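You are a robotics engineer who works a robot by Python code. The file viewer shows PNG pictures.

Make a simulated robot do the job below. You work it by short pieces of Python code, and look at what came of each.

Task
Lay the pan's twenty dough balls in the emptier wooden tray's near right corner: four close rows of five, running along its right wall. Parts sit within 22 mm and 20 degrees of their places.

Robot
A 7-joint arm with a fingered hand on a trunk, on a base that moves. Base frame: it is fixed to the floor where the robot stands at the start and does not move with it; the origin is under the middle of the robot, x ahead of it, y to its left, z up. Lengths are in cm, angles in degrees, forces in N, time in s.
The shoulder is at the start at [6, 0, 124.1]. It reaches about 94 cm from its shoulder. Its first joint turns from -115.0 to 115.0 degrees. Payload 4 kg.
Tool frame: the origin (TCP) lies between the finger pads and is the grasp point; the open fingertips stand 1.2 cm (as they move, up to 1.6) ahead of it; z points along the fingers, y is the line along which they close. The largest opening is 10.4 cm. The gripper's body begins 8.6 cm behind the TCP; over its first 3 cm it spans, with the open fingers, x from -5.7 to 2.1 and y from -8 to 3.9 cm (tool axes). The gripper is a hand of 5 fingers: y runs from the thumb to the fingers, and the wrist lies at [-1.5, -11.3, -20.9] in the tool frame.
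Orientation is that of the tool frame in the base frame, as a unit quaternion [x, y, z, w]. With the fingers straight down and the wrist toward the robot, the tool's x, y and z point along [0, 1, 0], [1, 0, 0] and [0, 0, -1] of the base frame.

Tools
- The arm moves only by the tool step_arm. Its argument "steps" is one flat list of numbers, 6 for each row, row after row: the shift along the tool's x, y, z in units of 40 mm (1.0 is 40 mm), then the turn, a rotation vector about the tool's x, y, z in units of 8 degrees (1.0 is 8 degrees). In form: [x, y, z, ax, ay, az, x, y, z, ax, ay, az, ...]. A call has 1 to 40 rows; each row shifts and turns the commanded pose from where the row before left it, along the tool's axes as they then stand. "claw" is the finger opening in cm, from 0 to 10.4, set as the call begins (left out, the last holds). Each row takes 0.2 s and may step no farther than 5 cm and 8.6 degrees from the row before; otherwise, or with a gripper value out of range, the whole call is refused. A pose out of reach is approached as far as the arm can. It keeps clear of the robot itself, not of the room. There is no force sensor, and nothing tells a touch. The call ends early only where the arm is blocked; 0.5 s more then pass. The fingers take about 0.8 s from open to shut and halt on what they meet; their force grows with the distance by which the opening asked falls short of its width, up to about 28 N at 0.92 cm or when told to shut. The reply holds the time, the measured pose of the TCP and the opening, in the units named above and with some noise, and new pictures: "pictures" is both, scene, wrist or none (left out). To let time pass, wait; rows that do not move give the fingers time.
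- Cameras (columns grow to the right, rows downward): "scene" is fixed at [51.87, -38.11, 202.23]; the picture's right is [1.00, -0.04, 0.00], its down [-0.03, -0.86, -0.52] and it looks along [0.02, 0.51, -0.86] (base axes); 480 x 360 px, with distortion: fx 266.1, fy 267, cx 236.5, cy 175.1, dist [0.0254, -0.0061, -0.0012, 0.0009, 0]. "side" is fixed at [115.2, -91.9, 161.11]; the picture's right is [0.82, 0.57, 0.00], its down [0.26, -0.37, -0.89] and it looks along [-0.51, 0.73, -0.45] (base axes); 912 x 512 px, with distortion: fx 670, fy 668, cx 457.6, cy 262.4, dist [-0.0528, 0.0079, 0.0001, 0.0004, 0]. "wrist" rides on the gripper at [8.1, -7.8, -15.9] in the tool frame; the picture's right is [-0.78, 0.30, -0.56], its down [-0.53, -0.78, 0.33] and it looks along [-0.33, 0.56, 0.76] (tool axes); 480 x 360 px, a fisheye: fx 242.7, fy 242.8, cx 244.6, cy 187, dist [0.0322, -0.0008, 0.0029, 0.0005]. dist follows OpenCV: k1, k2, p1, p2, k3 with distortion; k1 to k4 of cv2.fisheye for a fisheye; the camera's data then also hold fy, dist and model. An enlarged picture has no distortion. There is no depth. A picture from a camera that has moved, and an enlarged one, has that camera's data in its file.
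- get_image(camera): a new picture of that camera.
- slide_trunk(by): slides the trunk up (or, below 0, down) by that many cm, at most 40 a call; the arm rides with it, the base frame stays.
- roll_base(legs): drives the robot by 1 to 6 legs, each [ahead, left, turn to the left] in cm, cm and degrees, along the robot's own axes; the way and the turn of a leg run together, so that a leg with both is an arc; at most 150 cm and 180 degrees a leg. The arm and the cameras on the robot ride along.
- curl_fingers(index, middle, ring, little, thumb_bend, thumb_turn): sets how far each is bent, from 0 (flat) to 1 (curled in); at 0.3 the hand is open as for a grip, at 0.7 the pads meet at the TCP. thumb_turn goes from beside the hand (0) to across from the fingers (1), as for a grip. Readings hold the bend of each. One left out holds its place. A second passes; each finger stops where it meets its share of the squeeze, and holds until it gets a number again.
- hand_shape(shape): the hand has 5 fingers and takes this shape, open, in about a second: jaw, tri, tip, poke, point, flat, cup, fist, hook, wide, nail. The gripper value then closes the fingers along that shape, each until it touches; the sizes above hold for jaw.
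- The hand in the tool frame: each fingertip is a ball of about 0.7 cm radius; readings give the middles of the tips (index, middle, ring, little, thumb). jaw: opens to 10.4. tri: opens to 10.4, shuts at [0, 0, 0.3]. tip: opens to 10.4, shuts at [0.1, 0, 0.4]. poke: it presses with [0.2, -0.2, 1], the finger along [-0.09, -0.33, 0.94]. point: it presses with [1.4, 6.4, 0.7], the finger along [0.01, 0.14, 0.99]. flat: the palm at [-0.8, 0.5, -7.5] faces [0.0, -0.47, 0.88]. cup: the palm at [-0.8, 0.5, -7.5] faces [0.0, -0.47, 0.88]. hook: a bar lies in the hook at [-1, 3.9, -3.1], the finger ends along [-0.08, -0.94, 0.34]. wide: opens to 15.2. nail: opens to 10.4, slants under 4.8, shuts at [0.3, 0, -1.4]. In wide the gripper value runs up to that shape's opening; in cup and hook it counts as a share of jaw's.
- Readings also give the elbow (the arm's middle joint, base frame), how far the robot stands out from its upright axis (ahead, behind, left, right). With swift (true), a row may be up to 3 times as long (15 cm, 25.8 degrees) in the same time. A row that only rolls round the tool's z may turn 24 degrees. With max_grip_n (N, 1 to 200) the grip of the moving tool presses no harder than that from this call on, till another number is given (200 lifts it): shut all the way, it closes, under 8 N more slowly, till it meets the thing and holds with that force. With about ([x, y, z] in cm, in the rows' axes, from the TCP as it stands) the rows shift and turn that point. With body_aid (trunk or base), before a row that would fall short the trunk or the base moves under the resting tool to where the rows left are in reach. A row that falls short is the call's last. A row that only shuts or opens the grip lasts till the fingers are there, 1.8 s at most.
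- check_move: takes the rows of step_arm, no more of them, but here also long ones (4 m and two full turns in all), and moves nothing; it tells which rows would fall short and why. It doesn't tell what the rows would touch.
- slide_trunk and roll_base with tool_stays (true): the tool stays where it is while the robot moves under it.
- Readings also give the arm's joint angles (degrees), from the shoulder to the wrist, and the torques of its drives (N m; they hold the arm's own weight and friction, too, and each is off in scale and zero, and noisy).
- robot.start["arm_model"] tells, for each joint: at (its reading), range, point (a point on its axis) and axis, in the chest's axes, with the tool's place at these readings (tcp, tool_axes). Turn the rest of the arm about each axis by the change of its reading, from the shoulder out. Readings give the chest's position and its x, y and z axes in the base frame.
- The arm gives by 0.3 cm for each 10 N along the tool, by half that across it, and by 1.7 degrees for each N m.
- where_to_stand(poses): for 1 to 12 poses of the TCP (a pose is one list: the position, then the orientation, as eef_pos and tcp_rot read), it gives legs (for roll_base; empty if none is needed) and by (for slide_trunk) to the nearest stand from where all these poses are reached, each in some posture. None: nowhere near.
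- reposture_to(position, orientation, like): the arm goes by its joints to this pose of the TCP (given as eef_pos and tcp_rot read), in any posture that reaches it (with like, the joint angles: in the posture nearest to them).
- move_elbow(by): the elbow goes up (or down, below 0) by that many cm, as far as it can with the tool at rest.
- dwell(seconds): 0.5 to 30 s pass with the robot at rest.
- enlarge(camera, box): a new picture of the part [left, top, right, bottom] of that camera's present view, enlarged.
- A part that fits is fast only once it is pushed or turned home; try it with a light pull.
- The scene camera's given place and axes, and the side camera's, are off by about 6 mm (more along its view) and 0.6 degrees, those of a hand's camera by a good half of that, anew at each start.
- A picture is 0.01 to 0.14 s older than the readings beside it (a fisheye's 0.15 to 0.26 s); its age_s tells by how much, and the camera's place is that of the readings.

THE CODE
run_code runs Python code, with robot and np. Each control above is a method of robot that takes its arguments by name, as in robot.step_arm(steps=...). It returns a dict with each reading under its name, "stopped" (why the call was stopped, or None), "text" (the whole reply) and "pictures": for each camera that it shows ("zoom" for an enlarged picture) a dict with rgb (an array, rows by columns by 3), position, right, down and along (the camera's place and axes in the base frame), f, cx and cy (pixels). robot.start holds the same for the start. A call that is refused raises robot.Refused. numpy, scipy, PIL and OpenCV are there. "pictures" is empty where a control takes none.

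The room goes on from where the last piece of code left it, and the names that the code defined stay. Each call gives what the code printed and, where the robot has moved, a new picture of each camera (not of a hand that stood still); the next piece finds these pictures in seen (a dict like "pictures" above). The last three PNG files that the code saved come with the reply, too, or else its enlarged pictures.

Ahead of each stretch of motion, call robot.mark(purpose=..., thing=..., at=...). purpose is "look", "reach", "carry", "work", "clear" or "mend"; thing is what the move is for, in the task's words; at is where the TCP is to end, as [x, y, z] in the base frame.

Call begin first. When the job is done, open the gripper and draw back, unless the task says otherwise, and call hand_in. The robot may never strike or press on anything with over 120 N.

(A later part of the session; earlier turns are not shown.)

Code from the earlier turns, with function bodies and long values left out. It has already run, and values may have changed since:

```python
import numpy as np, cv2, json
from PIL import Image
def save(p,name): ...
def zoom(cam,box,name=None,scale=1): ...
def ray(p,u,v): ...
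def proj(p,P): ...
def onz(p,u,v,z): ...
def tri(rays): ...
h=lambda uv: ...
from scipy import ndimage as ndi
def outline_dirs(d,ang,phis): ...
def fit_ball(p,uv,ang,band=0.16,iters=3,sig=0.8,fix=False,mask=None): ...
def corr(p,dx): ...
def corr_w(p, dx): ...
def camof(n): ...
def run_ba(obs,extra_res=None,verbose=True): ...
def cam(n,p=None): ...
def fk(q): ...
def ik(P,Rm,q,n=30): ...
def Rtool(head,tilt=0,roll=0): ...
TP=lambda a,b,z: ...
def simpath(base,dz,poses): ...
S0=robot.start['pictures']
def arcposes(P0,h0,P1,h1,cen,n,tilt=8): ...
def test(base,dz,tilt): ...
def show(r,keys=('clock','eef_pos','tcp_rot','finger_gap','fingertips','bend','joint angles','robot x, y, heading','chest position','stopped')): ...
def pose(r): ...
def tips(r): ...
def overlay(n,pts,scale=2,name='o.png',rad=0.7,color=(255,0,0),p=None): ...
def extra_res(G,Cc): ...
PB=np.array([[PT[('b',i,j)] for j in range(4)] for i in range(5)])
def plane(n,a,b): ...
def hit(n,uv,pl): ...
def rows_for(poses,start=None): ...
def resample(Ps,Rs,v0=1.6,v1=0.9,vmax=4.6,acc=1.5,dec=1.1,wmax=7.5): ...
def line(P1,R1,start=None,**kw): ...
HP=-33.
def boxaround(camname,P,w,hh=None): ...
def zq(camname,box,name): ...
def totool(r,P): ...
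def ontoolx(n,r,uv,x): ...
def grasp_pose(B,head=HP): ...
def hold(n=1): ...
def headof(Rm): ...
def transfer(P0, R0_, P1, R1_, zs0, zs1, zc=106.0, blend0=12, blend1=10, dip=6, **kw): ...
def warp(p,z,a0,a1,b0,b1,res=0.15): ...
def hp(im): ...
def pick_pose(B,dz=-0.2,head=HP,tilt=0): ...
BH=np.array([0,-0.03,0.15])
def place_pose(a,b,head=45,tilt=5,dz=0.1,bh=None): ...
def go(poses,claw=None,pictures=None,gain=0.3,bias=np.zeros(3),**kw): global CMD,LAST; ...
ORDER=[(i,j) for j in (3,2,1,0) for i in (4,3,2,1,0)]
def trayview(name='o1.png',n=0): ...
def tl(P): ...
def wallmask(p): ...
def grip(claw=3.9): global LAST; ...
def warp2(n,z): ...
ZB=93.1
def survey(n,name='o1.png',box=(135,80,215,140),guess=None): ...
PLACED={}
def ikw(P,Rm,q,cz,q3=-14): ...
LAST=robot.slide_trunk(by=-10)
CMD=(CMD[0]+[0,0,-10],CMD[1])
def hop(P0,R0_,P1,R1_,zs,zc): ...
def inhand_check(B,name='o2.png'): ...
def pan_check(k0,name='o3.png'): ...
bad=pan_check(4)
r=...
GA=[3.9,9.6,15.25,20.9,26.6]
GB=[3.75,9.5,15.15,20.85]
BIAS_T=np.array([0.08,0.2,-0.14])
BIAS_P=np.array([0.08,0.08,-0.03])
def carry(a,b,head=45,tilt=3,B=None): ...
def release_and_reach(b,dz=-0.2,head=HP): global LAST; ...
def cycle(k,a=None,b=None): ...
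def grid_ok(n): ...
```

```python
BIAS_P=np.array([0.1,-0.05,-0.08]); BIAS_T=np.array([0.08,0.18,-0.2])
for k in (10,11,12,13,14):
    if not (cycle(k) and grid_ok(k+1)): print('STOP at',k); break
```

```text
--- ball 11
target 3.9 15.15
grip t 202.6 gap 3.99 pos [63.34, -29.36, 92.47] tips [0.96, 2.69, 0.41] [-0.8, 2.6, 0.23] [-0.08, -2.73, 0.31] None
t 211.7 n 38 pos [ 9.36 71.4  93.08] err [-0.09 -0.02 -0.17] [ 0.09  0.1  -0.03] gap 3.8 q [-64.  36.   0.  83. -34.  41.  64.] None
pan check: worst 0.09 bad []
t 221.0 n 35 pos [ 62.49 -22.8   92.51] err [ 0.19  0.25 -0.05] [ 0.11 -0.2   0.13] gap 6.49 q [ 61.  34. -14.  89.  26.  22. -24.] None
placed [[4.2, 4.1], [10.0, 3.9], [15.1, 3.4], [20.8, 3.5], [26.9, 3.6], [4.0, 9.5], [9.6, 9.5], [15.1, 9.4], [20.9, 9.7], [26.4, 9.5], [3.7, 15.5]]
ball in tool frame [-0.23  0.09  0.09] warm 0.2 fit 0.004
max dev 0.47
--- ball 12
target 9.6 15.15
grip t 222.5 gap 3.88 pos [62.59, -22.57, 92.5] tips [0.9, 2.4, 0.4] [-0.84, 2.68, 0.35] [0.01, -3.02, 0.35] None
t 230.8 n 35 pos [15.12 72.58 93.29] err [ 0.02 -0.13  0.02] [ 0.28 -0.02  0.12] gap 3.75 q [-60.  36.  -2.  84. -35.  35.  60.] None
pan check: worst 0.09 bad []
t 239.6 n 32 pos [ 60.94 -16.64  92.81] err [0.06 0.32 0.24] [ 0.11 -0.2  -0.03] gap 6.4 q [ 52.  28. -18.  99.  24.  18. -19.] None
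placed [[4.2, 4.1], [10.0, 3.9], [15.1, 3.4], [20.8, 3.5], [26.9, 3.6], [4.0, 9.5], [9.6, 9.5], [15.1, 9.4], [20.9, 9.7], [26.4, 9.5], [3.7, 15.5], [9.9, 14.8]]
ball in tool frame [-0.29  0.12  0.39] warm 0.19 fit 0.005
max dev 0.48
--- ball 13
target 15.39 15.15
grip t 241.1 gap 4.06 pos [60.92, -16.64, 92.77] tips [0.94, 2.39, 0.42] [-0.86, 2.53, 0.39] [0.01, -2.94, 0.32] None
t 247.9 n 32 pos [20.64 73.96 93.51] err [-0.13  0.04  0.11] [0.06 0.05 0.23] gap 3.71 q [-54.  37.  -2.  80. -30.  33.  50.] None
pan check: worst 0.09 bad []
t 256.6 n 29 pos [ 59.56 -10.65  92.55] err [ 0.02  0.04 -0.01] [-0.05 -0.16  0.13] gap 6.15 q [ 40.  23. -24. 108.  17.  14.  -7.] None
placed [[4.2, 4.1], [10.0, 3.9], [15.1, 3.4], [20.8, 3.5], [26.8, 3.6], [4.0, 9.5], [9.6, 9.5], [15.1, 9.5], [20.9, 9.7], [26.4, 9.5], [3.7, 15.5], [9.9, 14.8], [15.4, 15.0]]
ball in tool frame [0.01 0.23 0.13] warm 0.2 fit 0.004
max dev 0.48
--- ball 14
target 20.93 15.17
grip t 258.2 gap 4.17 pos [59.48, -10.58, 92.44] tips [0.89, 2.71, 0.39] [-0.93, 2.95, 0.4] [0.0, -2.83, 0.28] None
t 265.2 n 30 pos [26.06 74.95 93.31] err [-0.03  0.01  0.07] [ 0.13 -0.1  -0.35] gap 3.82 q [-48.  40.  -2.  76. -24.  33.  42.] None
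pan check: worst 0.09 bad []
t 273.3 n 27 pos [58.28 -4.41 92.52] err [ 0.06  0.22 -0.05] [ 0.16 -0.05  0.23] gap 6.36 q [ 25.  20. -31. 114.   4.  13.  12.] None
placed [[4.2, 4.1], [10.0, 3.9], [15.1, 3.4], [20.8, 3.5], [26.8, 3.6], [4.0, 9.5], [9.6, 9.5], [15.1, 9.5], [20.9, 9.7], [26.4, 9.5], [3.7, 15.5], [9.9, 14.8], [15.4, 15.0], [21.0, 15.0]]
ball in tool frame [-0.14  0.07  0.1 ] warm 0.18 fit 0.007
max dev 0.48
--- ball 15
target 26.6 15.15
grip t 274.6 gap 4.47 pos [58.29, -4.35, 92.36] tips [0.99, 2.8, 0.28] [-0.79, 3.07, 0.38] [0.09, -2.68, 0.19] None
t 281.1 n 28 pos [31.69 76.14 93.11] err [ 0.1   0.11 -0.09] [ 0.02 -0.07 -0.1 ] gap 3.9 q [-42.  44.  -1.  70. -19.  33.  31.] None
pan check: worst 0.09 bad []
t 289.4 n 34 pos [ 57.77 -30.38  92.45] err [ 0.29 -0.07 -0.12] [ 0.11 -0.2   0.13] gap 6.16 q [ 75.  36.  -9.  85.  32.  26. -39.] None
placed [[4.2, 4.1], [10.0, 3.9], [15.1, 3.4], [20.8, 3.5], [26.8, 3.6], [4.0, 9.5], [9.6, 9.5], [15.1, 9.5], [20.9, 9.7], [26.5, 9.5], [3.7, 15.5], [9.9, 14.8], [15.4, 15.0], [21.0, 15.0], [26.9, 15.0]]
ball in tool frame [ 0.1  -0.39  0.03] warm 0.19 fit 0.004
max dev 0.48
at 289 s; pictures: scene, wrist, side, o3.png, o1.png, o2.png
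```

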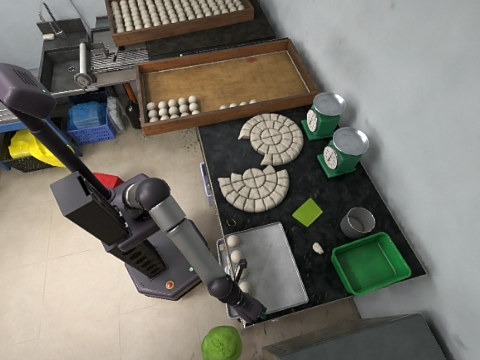

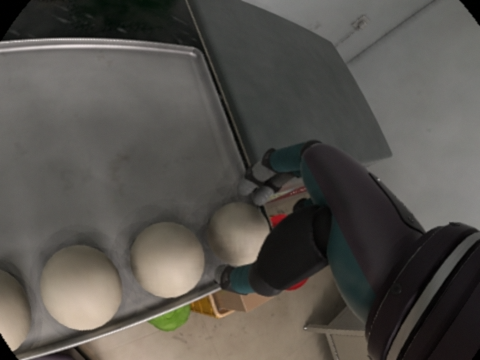

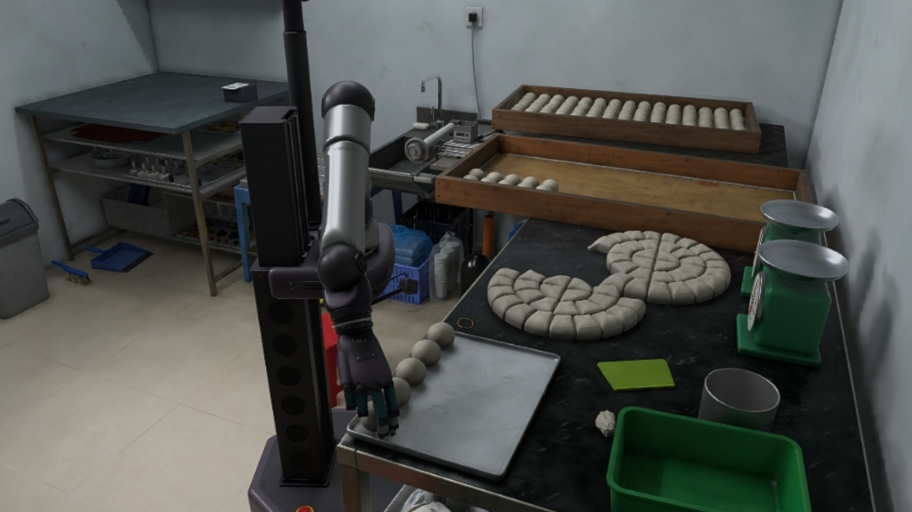

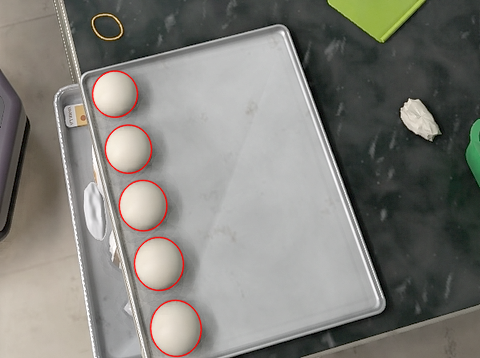

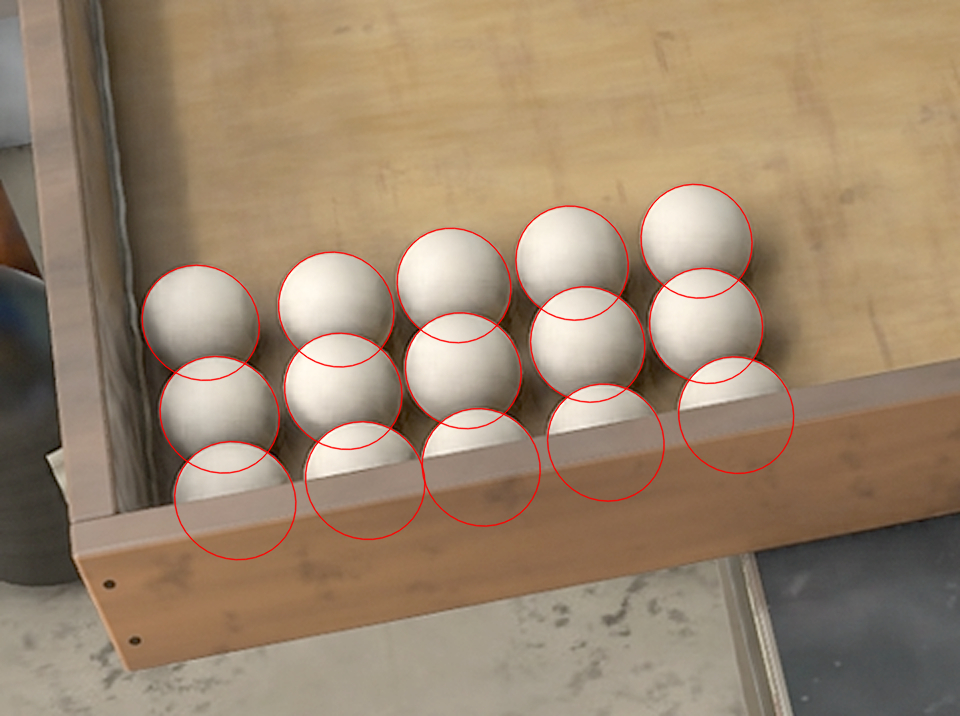

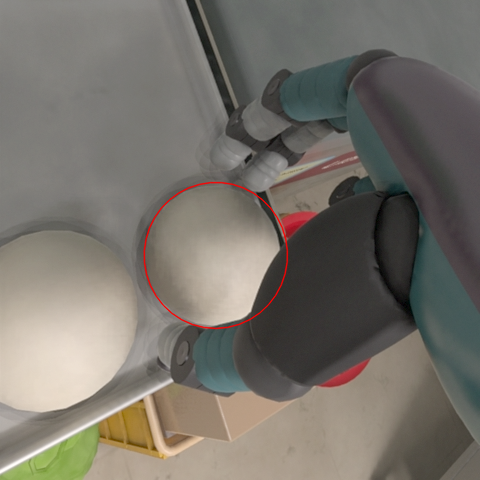

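```python
def carry(a,b,head=45,tilt=3,B=None):
    bh=BH.copy(); f=np.array(LAST['fingertips']); bh[1]=0.7*((f[0,1]+f[1,1])/2+0.14+f[4,1])/2
    if B is not None: bh[2]=0.5*(totool(LAST,B)[2]+0.15)
    Tg,Rt=place_pose(a,b,head,tilt,dz=0.05,bh=bh)
    robot.mark(purpose='carry',thing='dough ball',at=[float(v) for v in Tg])
    ps=transfer(*CMD,Tg-BIAS_T,Rt,98.5,99.5,zc=104.5,v0=0.9,acc=1.2,v1=0.7,dec=0.9,vmax=4.75)
    t=robot.check_move(steps=rows_for(ps,CMD))['text']; assert t.startswith('every row is in reach'),t
    return go(ps,bias=BIAS_T)
for k in (15,16,17,18):
    if not (cycle(k) and grid_ok(k+1)): print('STOP at',k); break
```

```text
--- ball 16
target 3.9 20.98
grip t 291.5 gap 4.13 pos [57.68, -29.94, 92.34] tips [0.83, 2.69, 0.29] [-0.78, 2.72, 0.43] [0.13, -2.57, 0.23] None
t 300.3 n 38 pos [ 8.12 76.99 93.63] err [-0.08 -0.07  0.44] [-0.03  0.13 -0.14] gap 3.8 q [-66.  44.  -1.  68. -29.  46.  58.] None
pan check: worst 0.09 bad []
t 309.9 n 36 pos [ 56.06 -23.78  92.25] err [-0.03  0.3  -0.31] [0.1  0.05 0.13] gap 6.16 q [ 67.  29. -13.  98.  36.  20. -40.] None
placed [[4.2, 4.1], [10.0, 3.9], [15.1, 3.4], [20.8, 3.5], [26.9, 3.6], [4.0, 9.5], [9.6, 9.5], [15.1, 9.5], [20.9, 9.7], [26.5, 9.5], [3.7, 15.5], [9.9, 14.8], [15.4, 15.0], [21.0, 15.0], [26.9, 15.0], [3.9, 21.0]]
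ball in tool frame [-0.16  0.15 -0.17] warm 0.21 fit 0.005
max dev 0.48
--- ball 17
target 9.6 20.85
grip t 311.2 gap 4.31 pos [56.04, -23.77, 92.22] tips [0.77, 2.8, 0.37] [-0.93, 2.91, 0.37] [-0.06, -2.75, 0.3] None
t 319.7 n 36 pos [13.77 77.98 93.44] err [-0.04 -0.14  0.31] [ 0.19  0.48 -0.11] gap 3.76 q [-62.  44.  -3.  70. -29.  40.  55.] None
pan check: worst 0.07 bad []
t 328.1 n 33 pos [ 54.79 -18.03  92.44] err [ 0.09  0.05 -0.12] [ 0.26  0.01 -0.13] gap 6.38 q [ 57.  23. -18. 108.  36.  17. -36.] None
placed [[4.2, 4.1], [10.0, 3.9], [15.1, 3.4], [20.8, 3.5], [26.8, 3.6], [4.0, 9.5], [9.6, 9.5], [15.1, 9.5], [20.9, 9.7], [26.5, 9.5], [3.7, 15.5], [9.9, 14.8], [15.4, 15.0], [21.0, 15.0], [26.9, 15.0], [3.9, 21.0], [9.6, 20.8]]
ball in tool frame [ 0.02 -0.1   0.02] warm 0.19 fit 0.005
max dev 0.48
--- ball 18
target 15.25 20.85
grip t 329.6 gap 4.19 pos [54.83, -17.97, 92.29] tips [0.92, 2.78, 0.38] [-0.9, 2.83, 0.42] [0.02, -2.67, 0.24] None
t 336.8 n 33 pos [19.4  79.36 93.35] err [0.07 0.08 0.18] [0.31 0.09 0.01] gap 3.89 q [-56.  46.  -4.  66. -25.  39.  47.] None
pan check: worst 0.07 bad []
t 344.6 n 31 pos [ 53.48 -11.9   92.51] err [ 0.13  0.04 -0.06] [-0.05  0.1  -0.03] gap 6.43 q [ 43.  17. -26. 117.  29.  12. -24.] None
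placed [[4.2, 4.1], [10.0, 3.9], [15.1, 3.4], [20.8, 3.5], [26.9, 3.6], [4.0, 9.5], [9.6, 9.5], [15.1, 9.5], [20.9, 9.7], [26.5, 9.5], [3.7, 15.5], [9.9, 14.8], [15.4, 15.0], [21.0, 15.0], [26.9, 15.0], [3.9, 21.0], [9.6, 20.8], [15.4, 20.9]]
ball in tool frame [ 0.07 -0.04  0.09] warm 0.19 fit 0.005
max dev 0.48
--- ball 19
target 20.9 20.85
grip t 346.7 gap 4.07 pos [53.38, -11.71, 92.23] tips [0.94, 2.58, 0.38] [-0.85, 2.68, 0.4] [0.13, -2.76, 0.3] None
t 354.1 n 31 pos [24.82 80.71 93.16] err [-0.09  0.18  0.03] [ 0.06  0.04 -0.14] gap 3.81 q [-51.  49.  -4.  61. -20.  39.  39.] None
pan check: worst 0.04 bad []
t 361.5 n 29 pos [52.21 -5.58 92.53] err [ 0.15  0.02 -0.04] [ 0.05 -0.1   0.07] gap 6.14 q [ 23.  12. -37. 124.   9.  10.   1.] None
placed [[4.2, 4.1], [10.0, 3.9], [15.1, 3.4], [20.8, 3.5], [26.9, 3.6], [4.0, 9.5], [9.6, 9.5], [15.1, 9.5], [20.9, 9.7], [26.5, 9.5], [3.7, 15.5], [9.9, 14.8], [15.4, 15.0], [21.0, 15.0], [26.9, 15.0], [3.9, 21.0], [9.6, 20.8], [15.4, 20.9], [20.8, 20.9]]
ball in tool frame [-0.11  0.03  0.11] warm 0.18 fit 0.004
max dev 0.48
at 362 s; pictures: scene, wrist, side, o3.png, o1.png, o2.png
```

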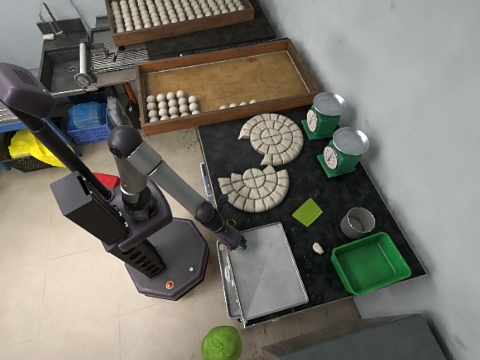

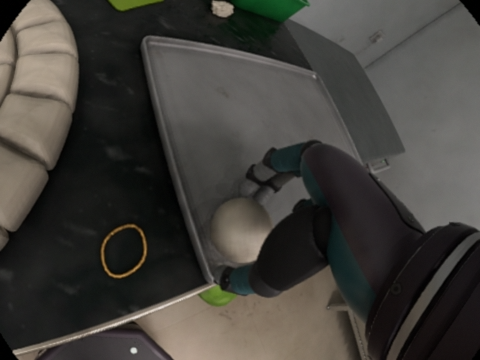

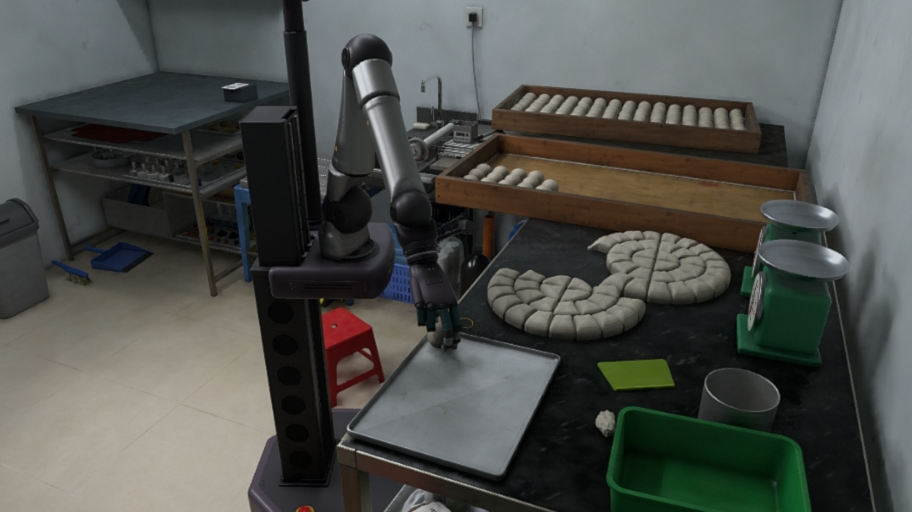

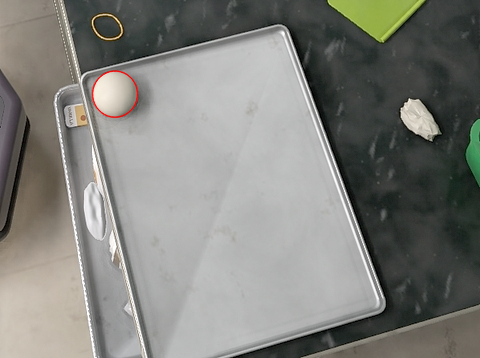

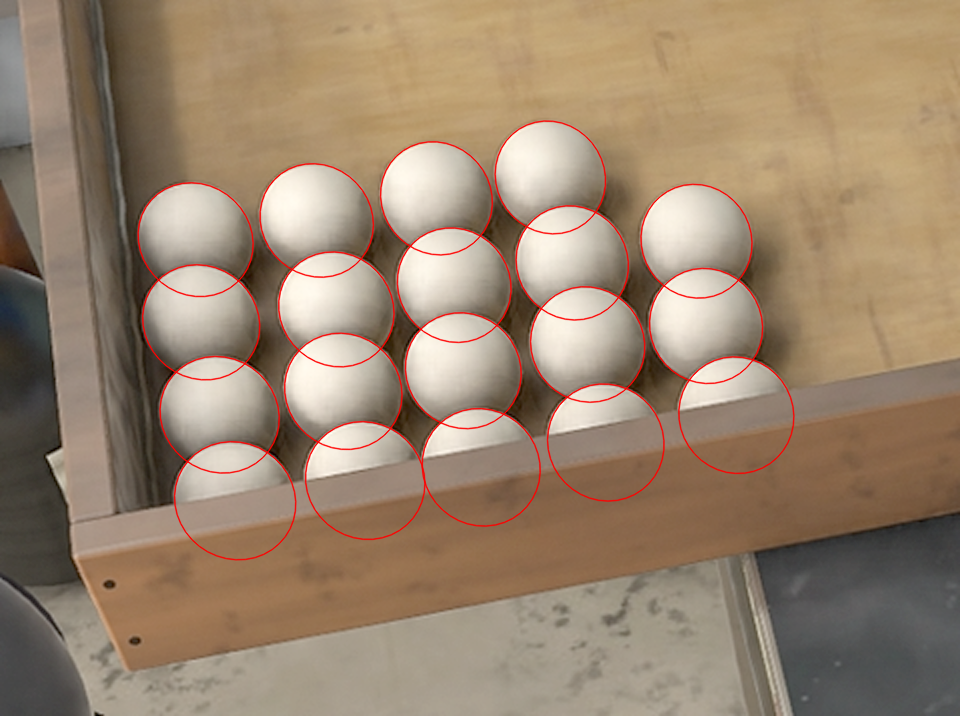

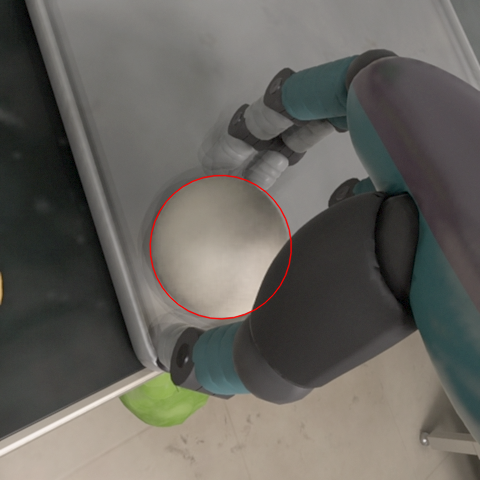

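```python
cycle(19)
Pend=np.array([50.,44.,114.])
robot.mark(purpose='clear',thing='dough ball',at=[float(v) for v in Pend])
LAST=robot.step_arm(steps=[0]*6,claw=5.8)
r=go(line(CMD[0]+CMD[1][:,1]*0.15+[0,0,7],CMD[1],start=CMD,v0=1.3,v1=2.5),bias=BIAS_T)
r=go(transfer(*CMD,Pend,Rtool(35,0),100,114,zc=114,blend0=16,blend1=5,dip=0,v0=2.5,v1=1.5),claw=10.4)
PLACED[19]=np.array([26.6,20.85]); survey(20); grid_ok(20)
zq('side',[430,135,600,230],'d_end'); overlay('d_end',[],1,'o2.png')
zq('scene',[120,20,340,185],'s_end'); overlay('s_end',[],2,'o3.png')
```

```text
--- ball 20
target 26.6 20.85
grip t 363.7 gap 3.97 pos [52.12, -5.33, 92.44] tips [0.89, 2.74, 0.25] [-0.83, 2.75, 0.34] [0.1, -2.49, 0.37] None
t 370.1 n 29 pos [30.42 81.68 93.22] err [ 0.01  0.08 -0.02] [ 0.1  -0.21 -0.13] gap 3.74 q [-47.  52.  -7.  54. -11.  40.  28.] None
t 373.4 n 4 pos [ 30.61  81.47 100.14] err [ 0.12 -0.28 -0.09] [ 0.07 -0.15 -0.09] gap 6.06 q [-46.  49.  -6.  49. -10.  48.  26.] None
t 376.7 n 14 pos [ 50.03  43.93 113.91] err [ 0.03 -0.07 -0.09] [ 0.2  -0.11 -0.03] gap 10.3 q [-18.   5. -12.  90.  -3.  48.   6.] None
placed [[3.9, 4.5], [9.8, 3.6], [15.3, 3.3], [20.8, 3.5], [26.9, 3.6], [3.9, 10.2], [9.5, 9.5], [15.1, 9.2], [21.1, 10.0], [26.5, 9.5], [3.7, 15.5], [10.1, 14.9], [15.1, 15.3], [21.1, 15.1], [27.2, 14.6], [3.9, 21.0], [9.6, 20.8], [15.4, 20.9], [21.0, 21.2], [26.0, 21.0]]
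max dev 0.82
at 377 s; pictures: scene, wrist, side, o1.png, o2.png, o3.png
```

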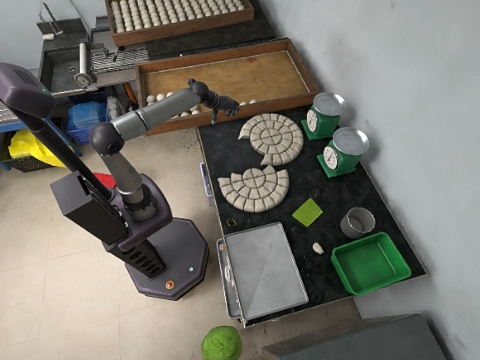

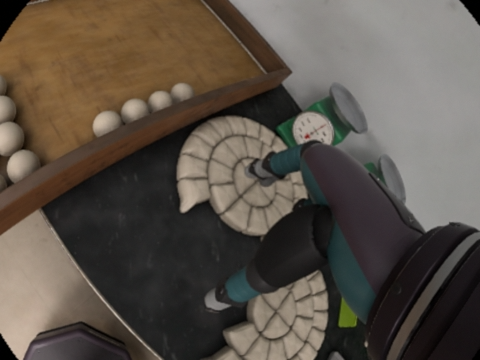

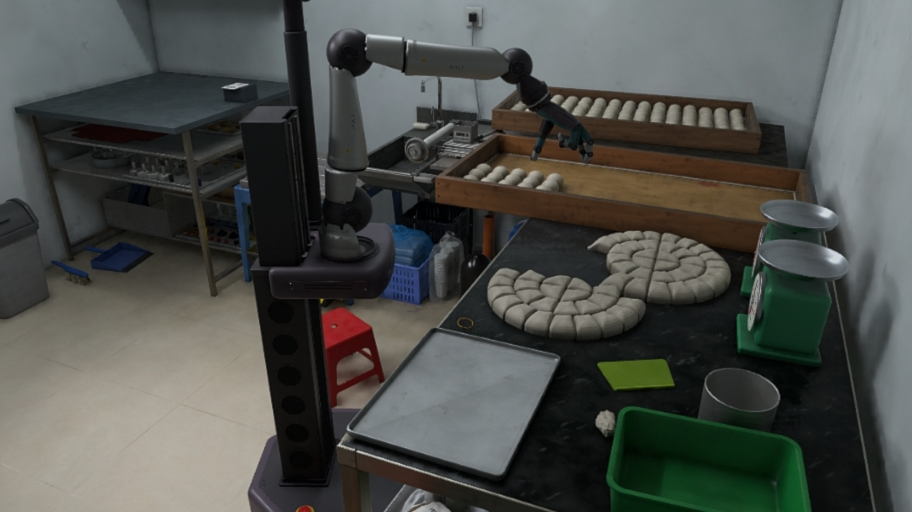

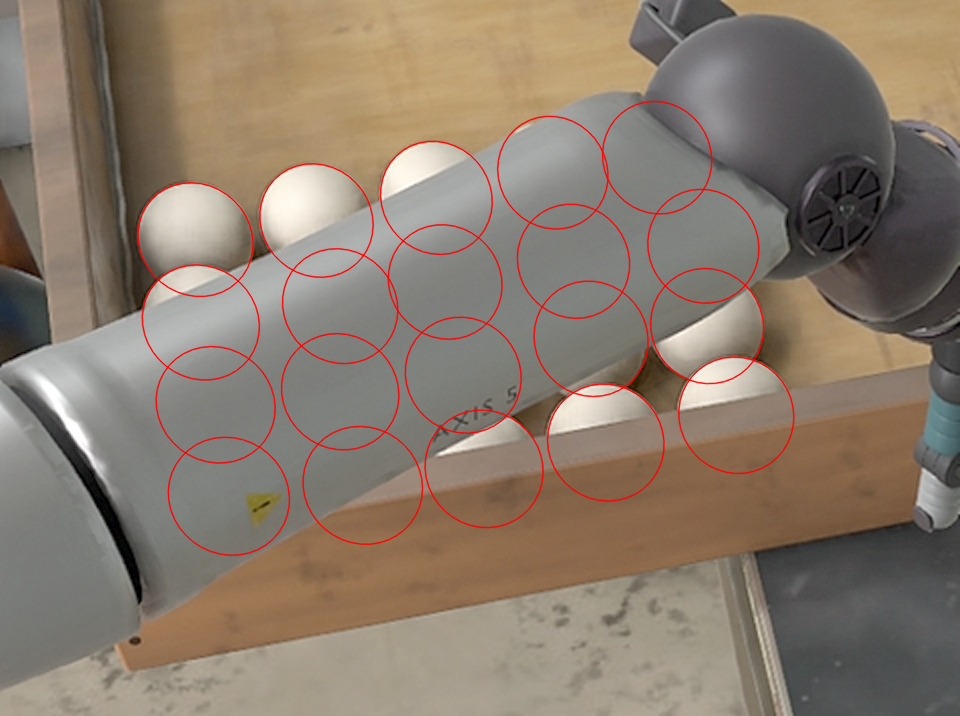

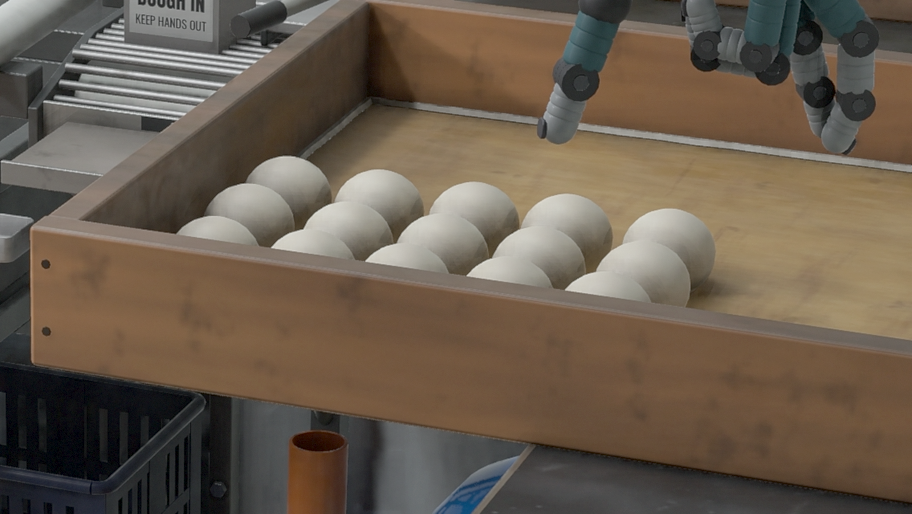

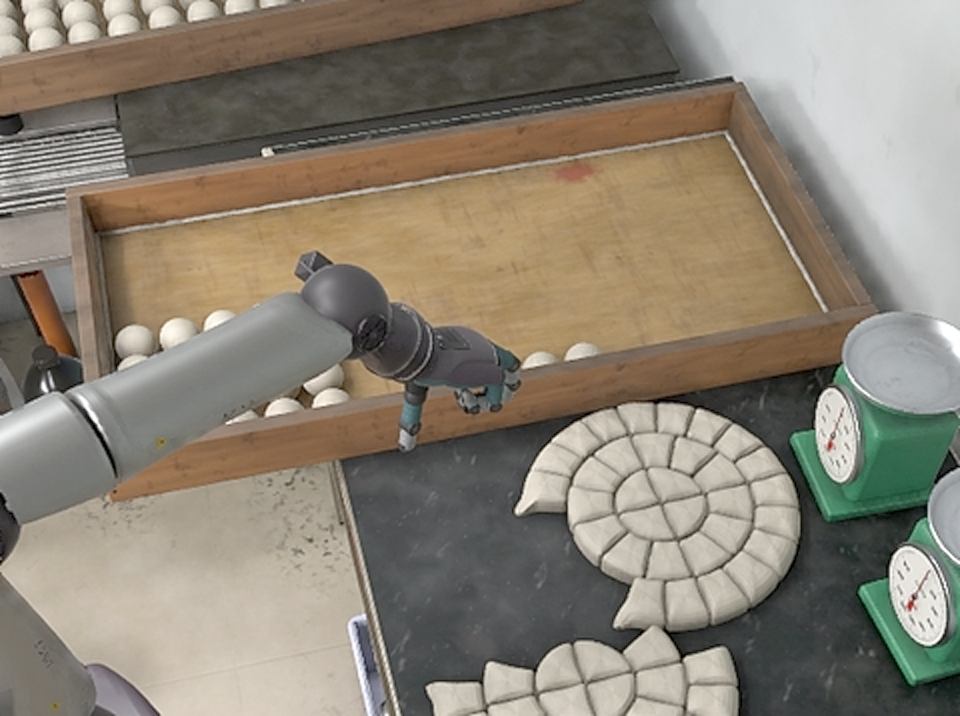

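```python
good=[[4.2,4.1],[10.0,3.9],[15.1,3.4],[20.8,3.5],[26.9,3.6],[4.0,9.5],[9.6,9.5],[15.1,9.5],[20.9,9.7],[26.5,9.5],[3.7,15.5],[9.9,14.8],[15.4,15.0],[21.0,15.0],[26.9,15.0],[3.9,21.0],[9.6,20.8],[15.4,20.9],[20.8,20.9],[26.6,20.85]]
overlay('d_end',[TP(*g,ZB) for g in good[5:]],1,'o1.png',rad=2.6)
p=cam('d_end')
for k in range(15,20):
    P=TP(*good[k],ZB); c0=proj(p,P)[0]
    c,ang,E,e=fit_ball(p,c0,2.58/np.linalg.norm(P-p['position']),fix=True,band=0.15,mask=lambda q:((q[:,1]<c0[1]-15)|(q[:,0]>c0[0]+38))*1.0)
    print(k+1,tl(onz(p,*c,ZB)))
a=robot.get_image(camera='side')['pictures']['side']['rgb'].astype(float); b=S0['side']['rgb'].astype(float)
Image.fromarray(np.clip(np.abs(a-b)*3,0,255).astype(np.uint8)).save('o2.png')
```

```text
16 [ 3.79 21.26 93.1 ]
17 [ 9.49 21.08 93.1 ]
18 [15.24 21.13 93.1 ]
19 [20.72 21.19 93.1 ]
20 [26.75 21.06 93.1 ]
at 377 s; pictures: o1.png, o2.png
```

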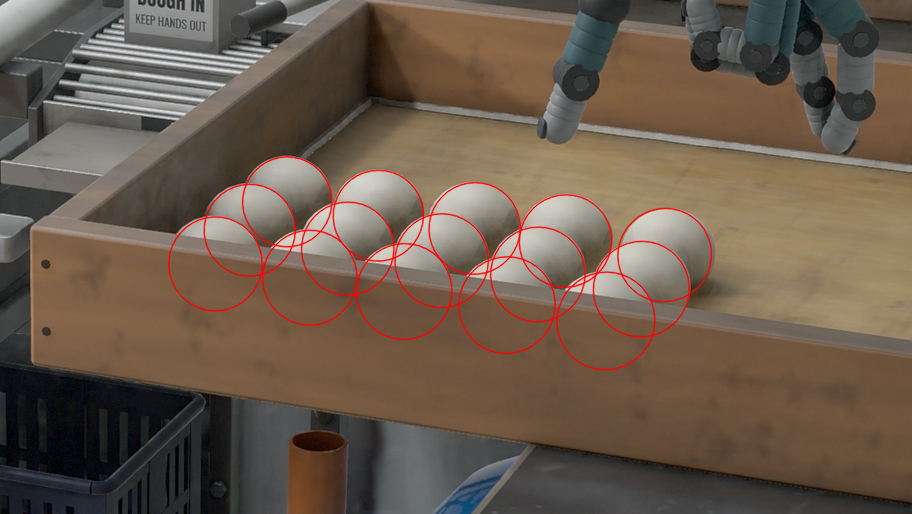

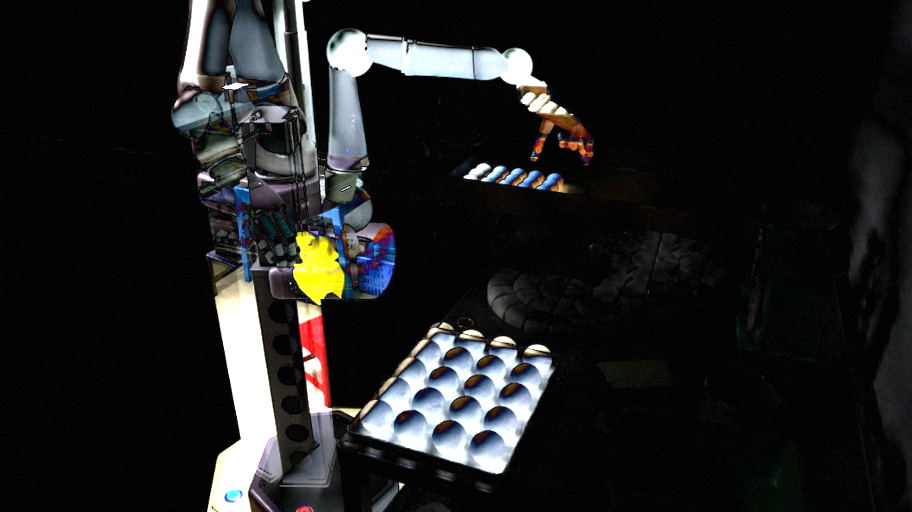

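Request:
hand_in()

```text
Handed in.
```

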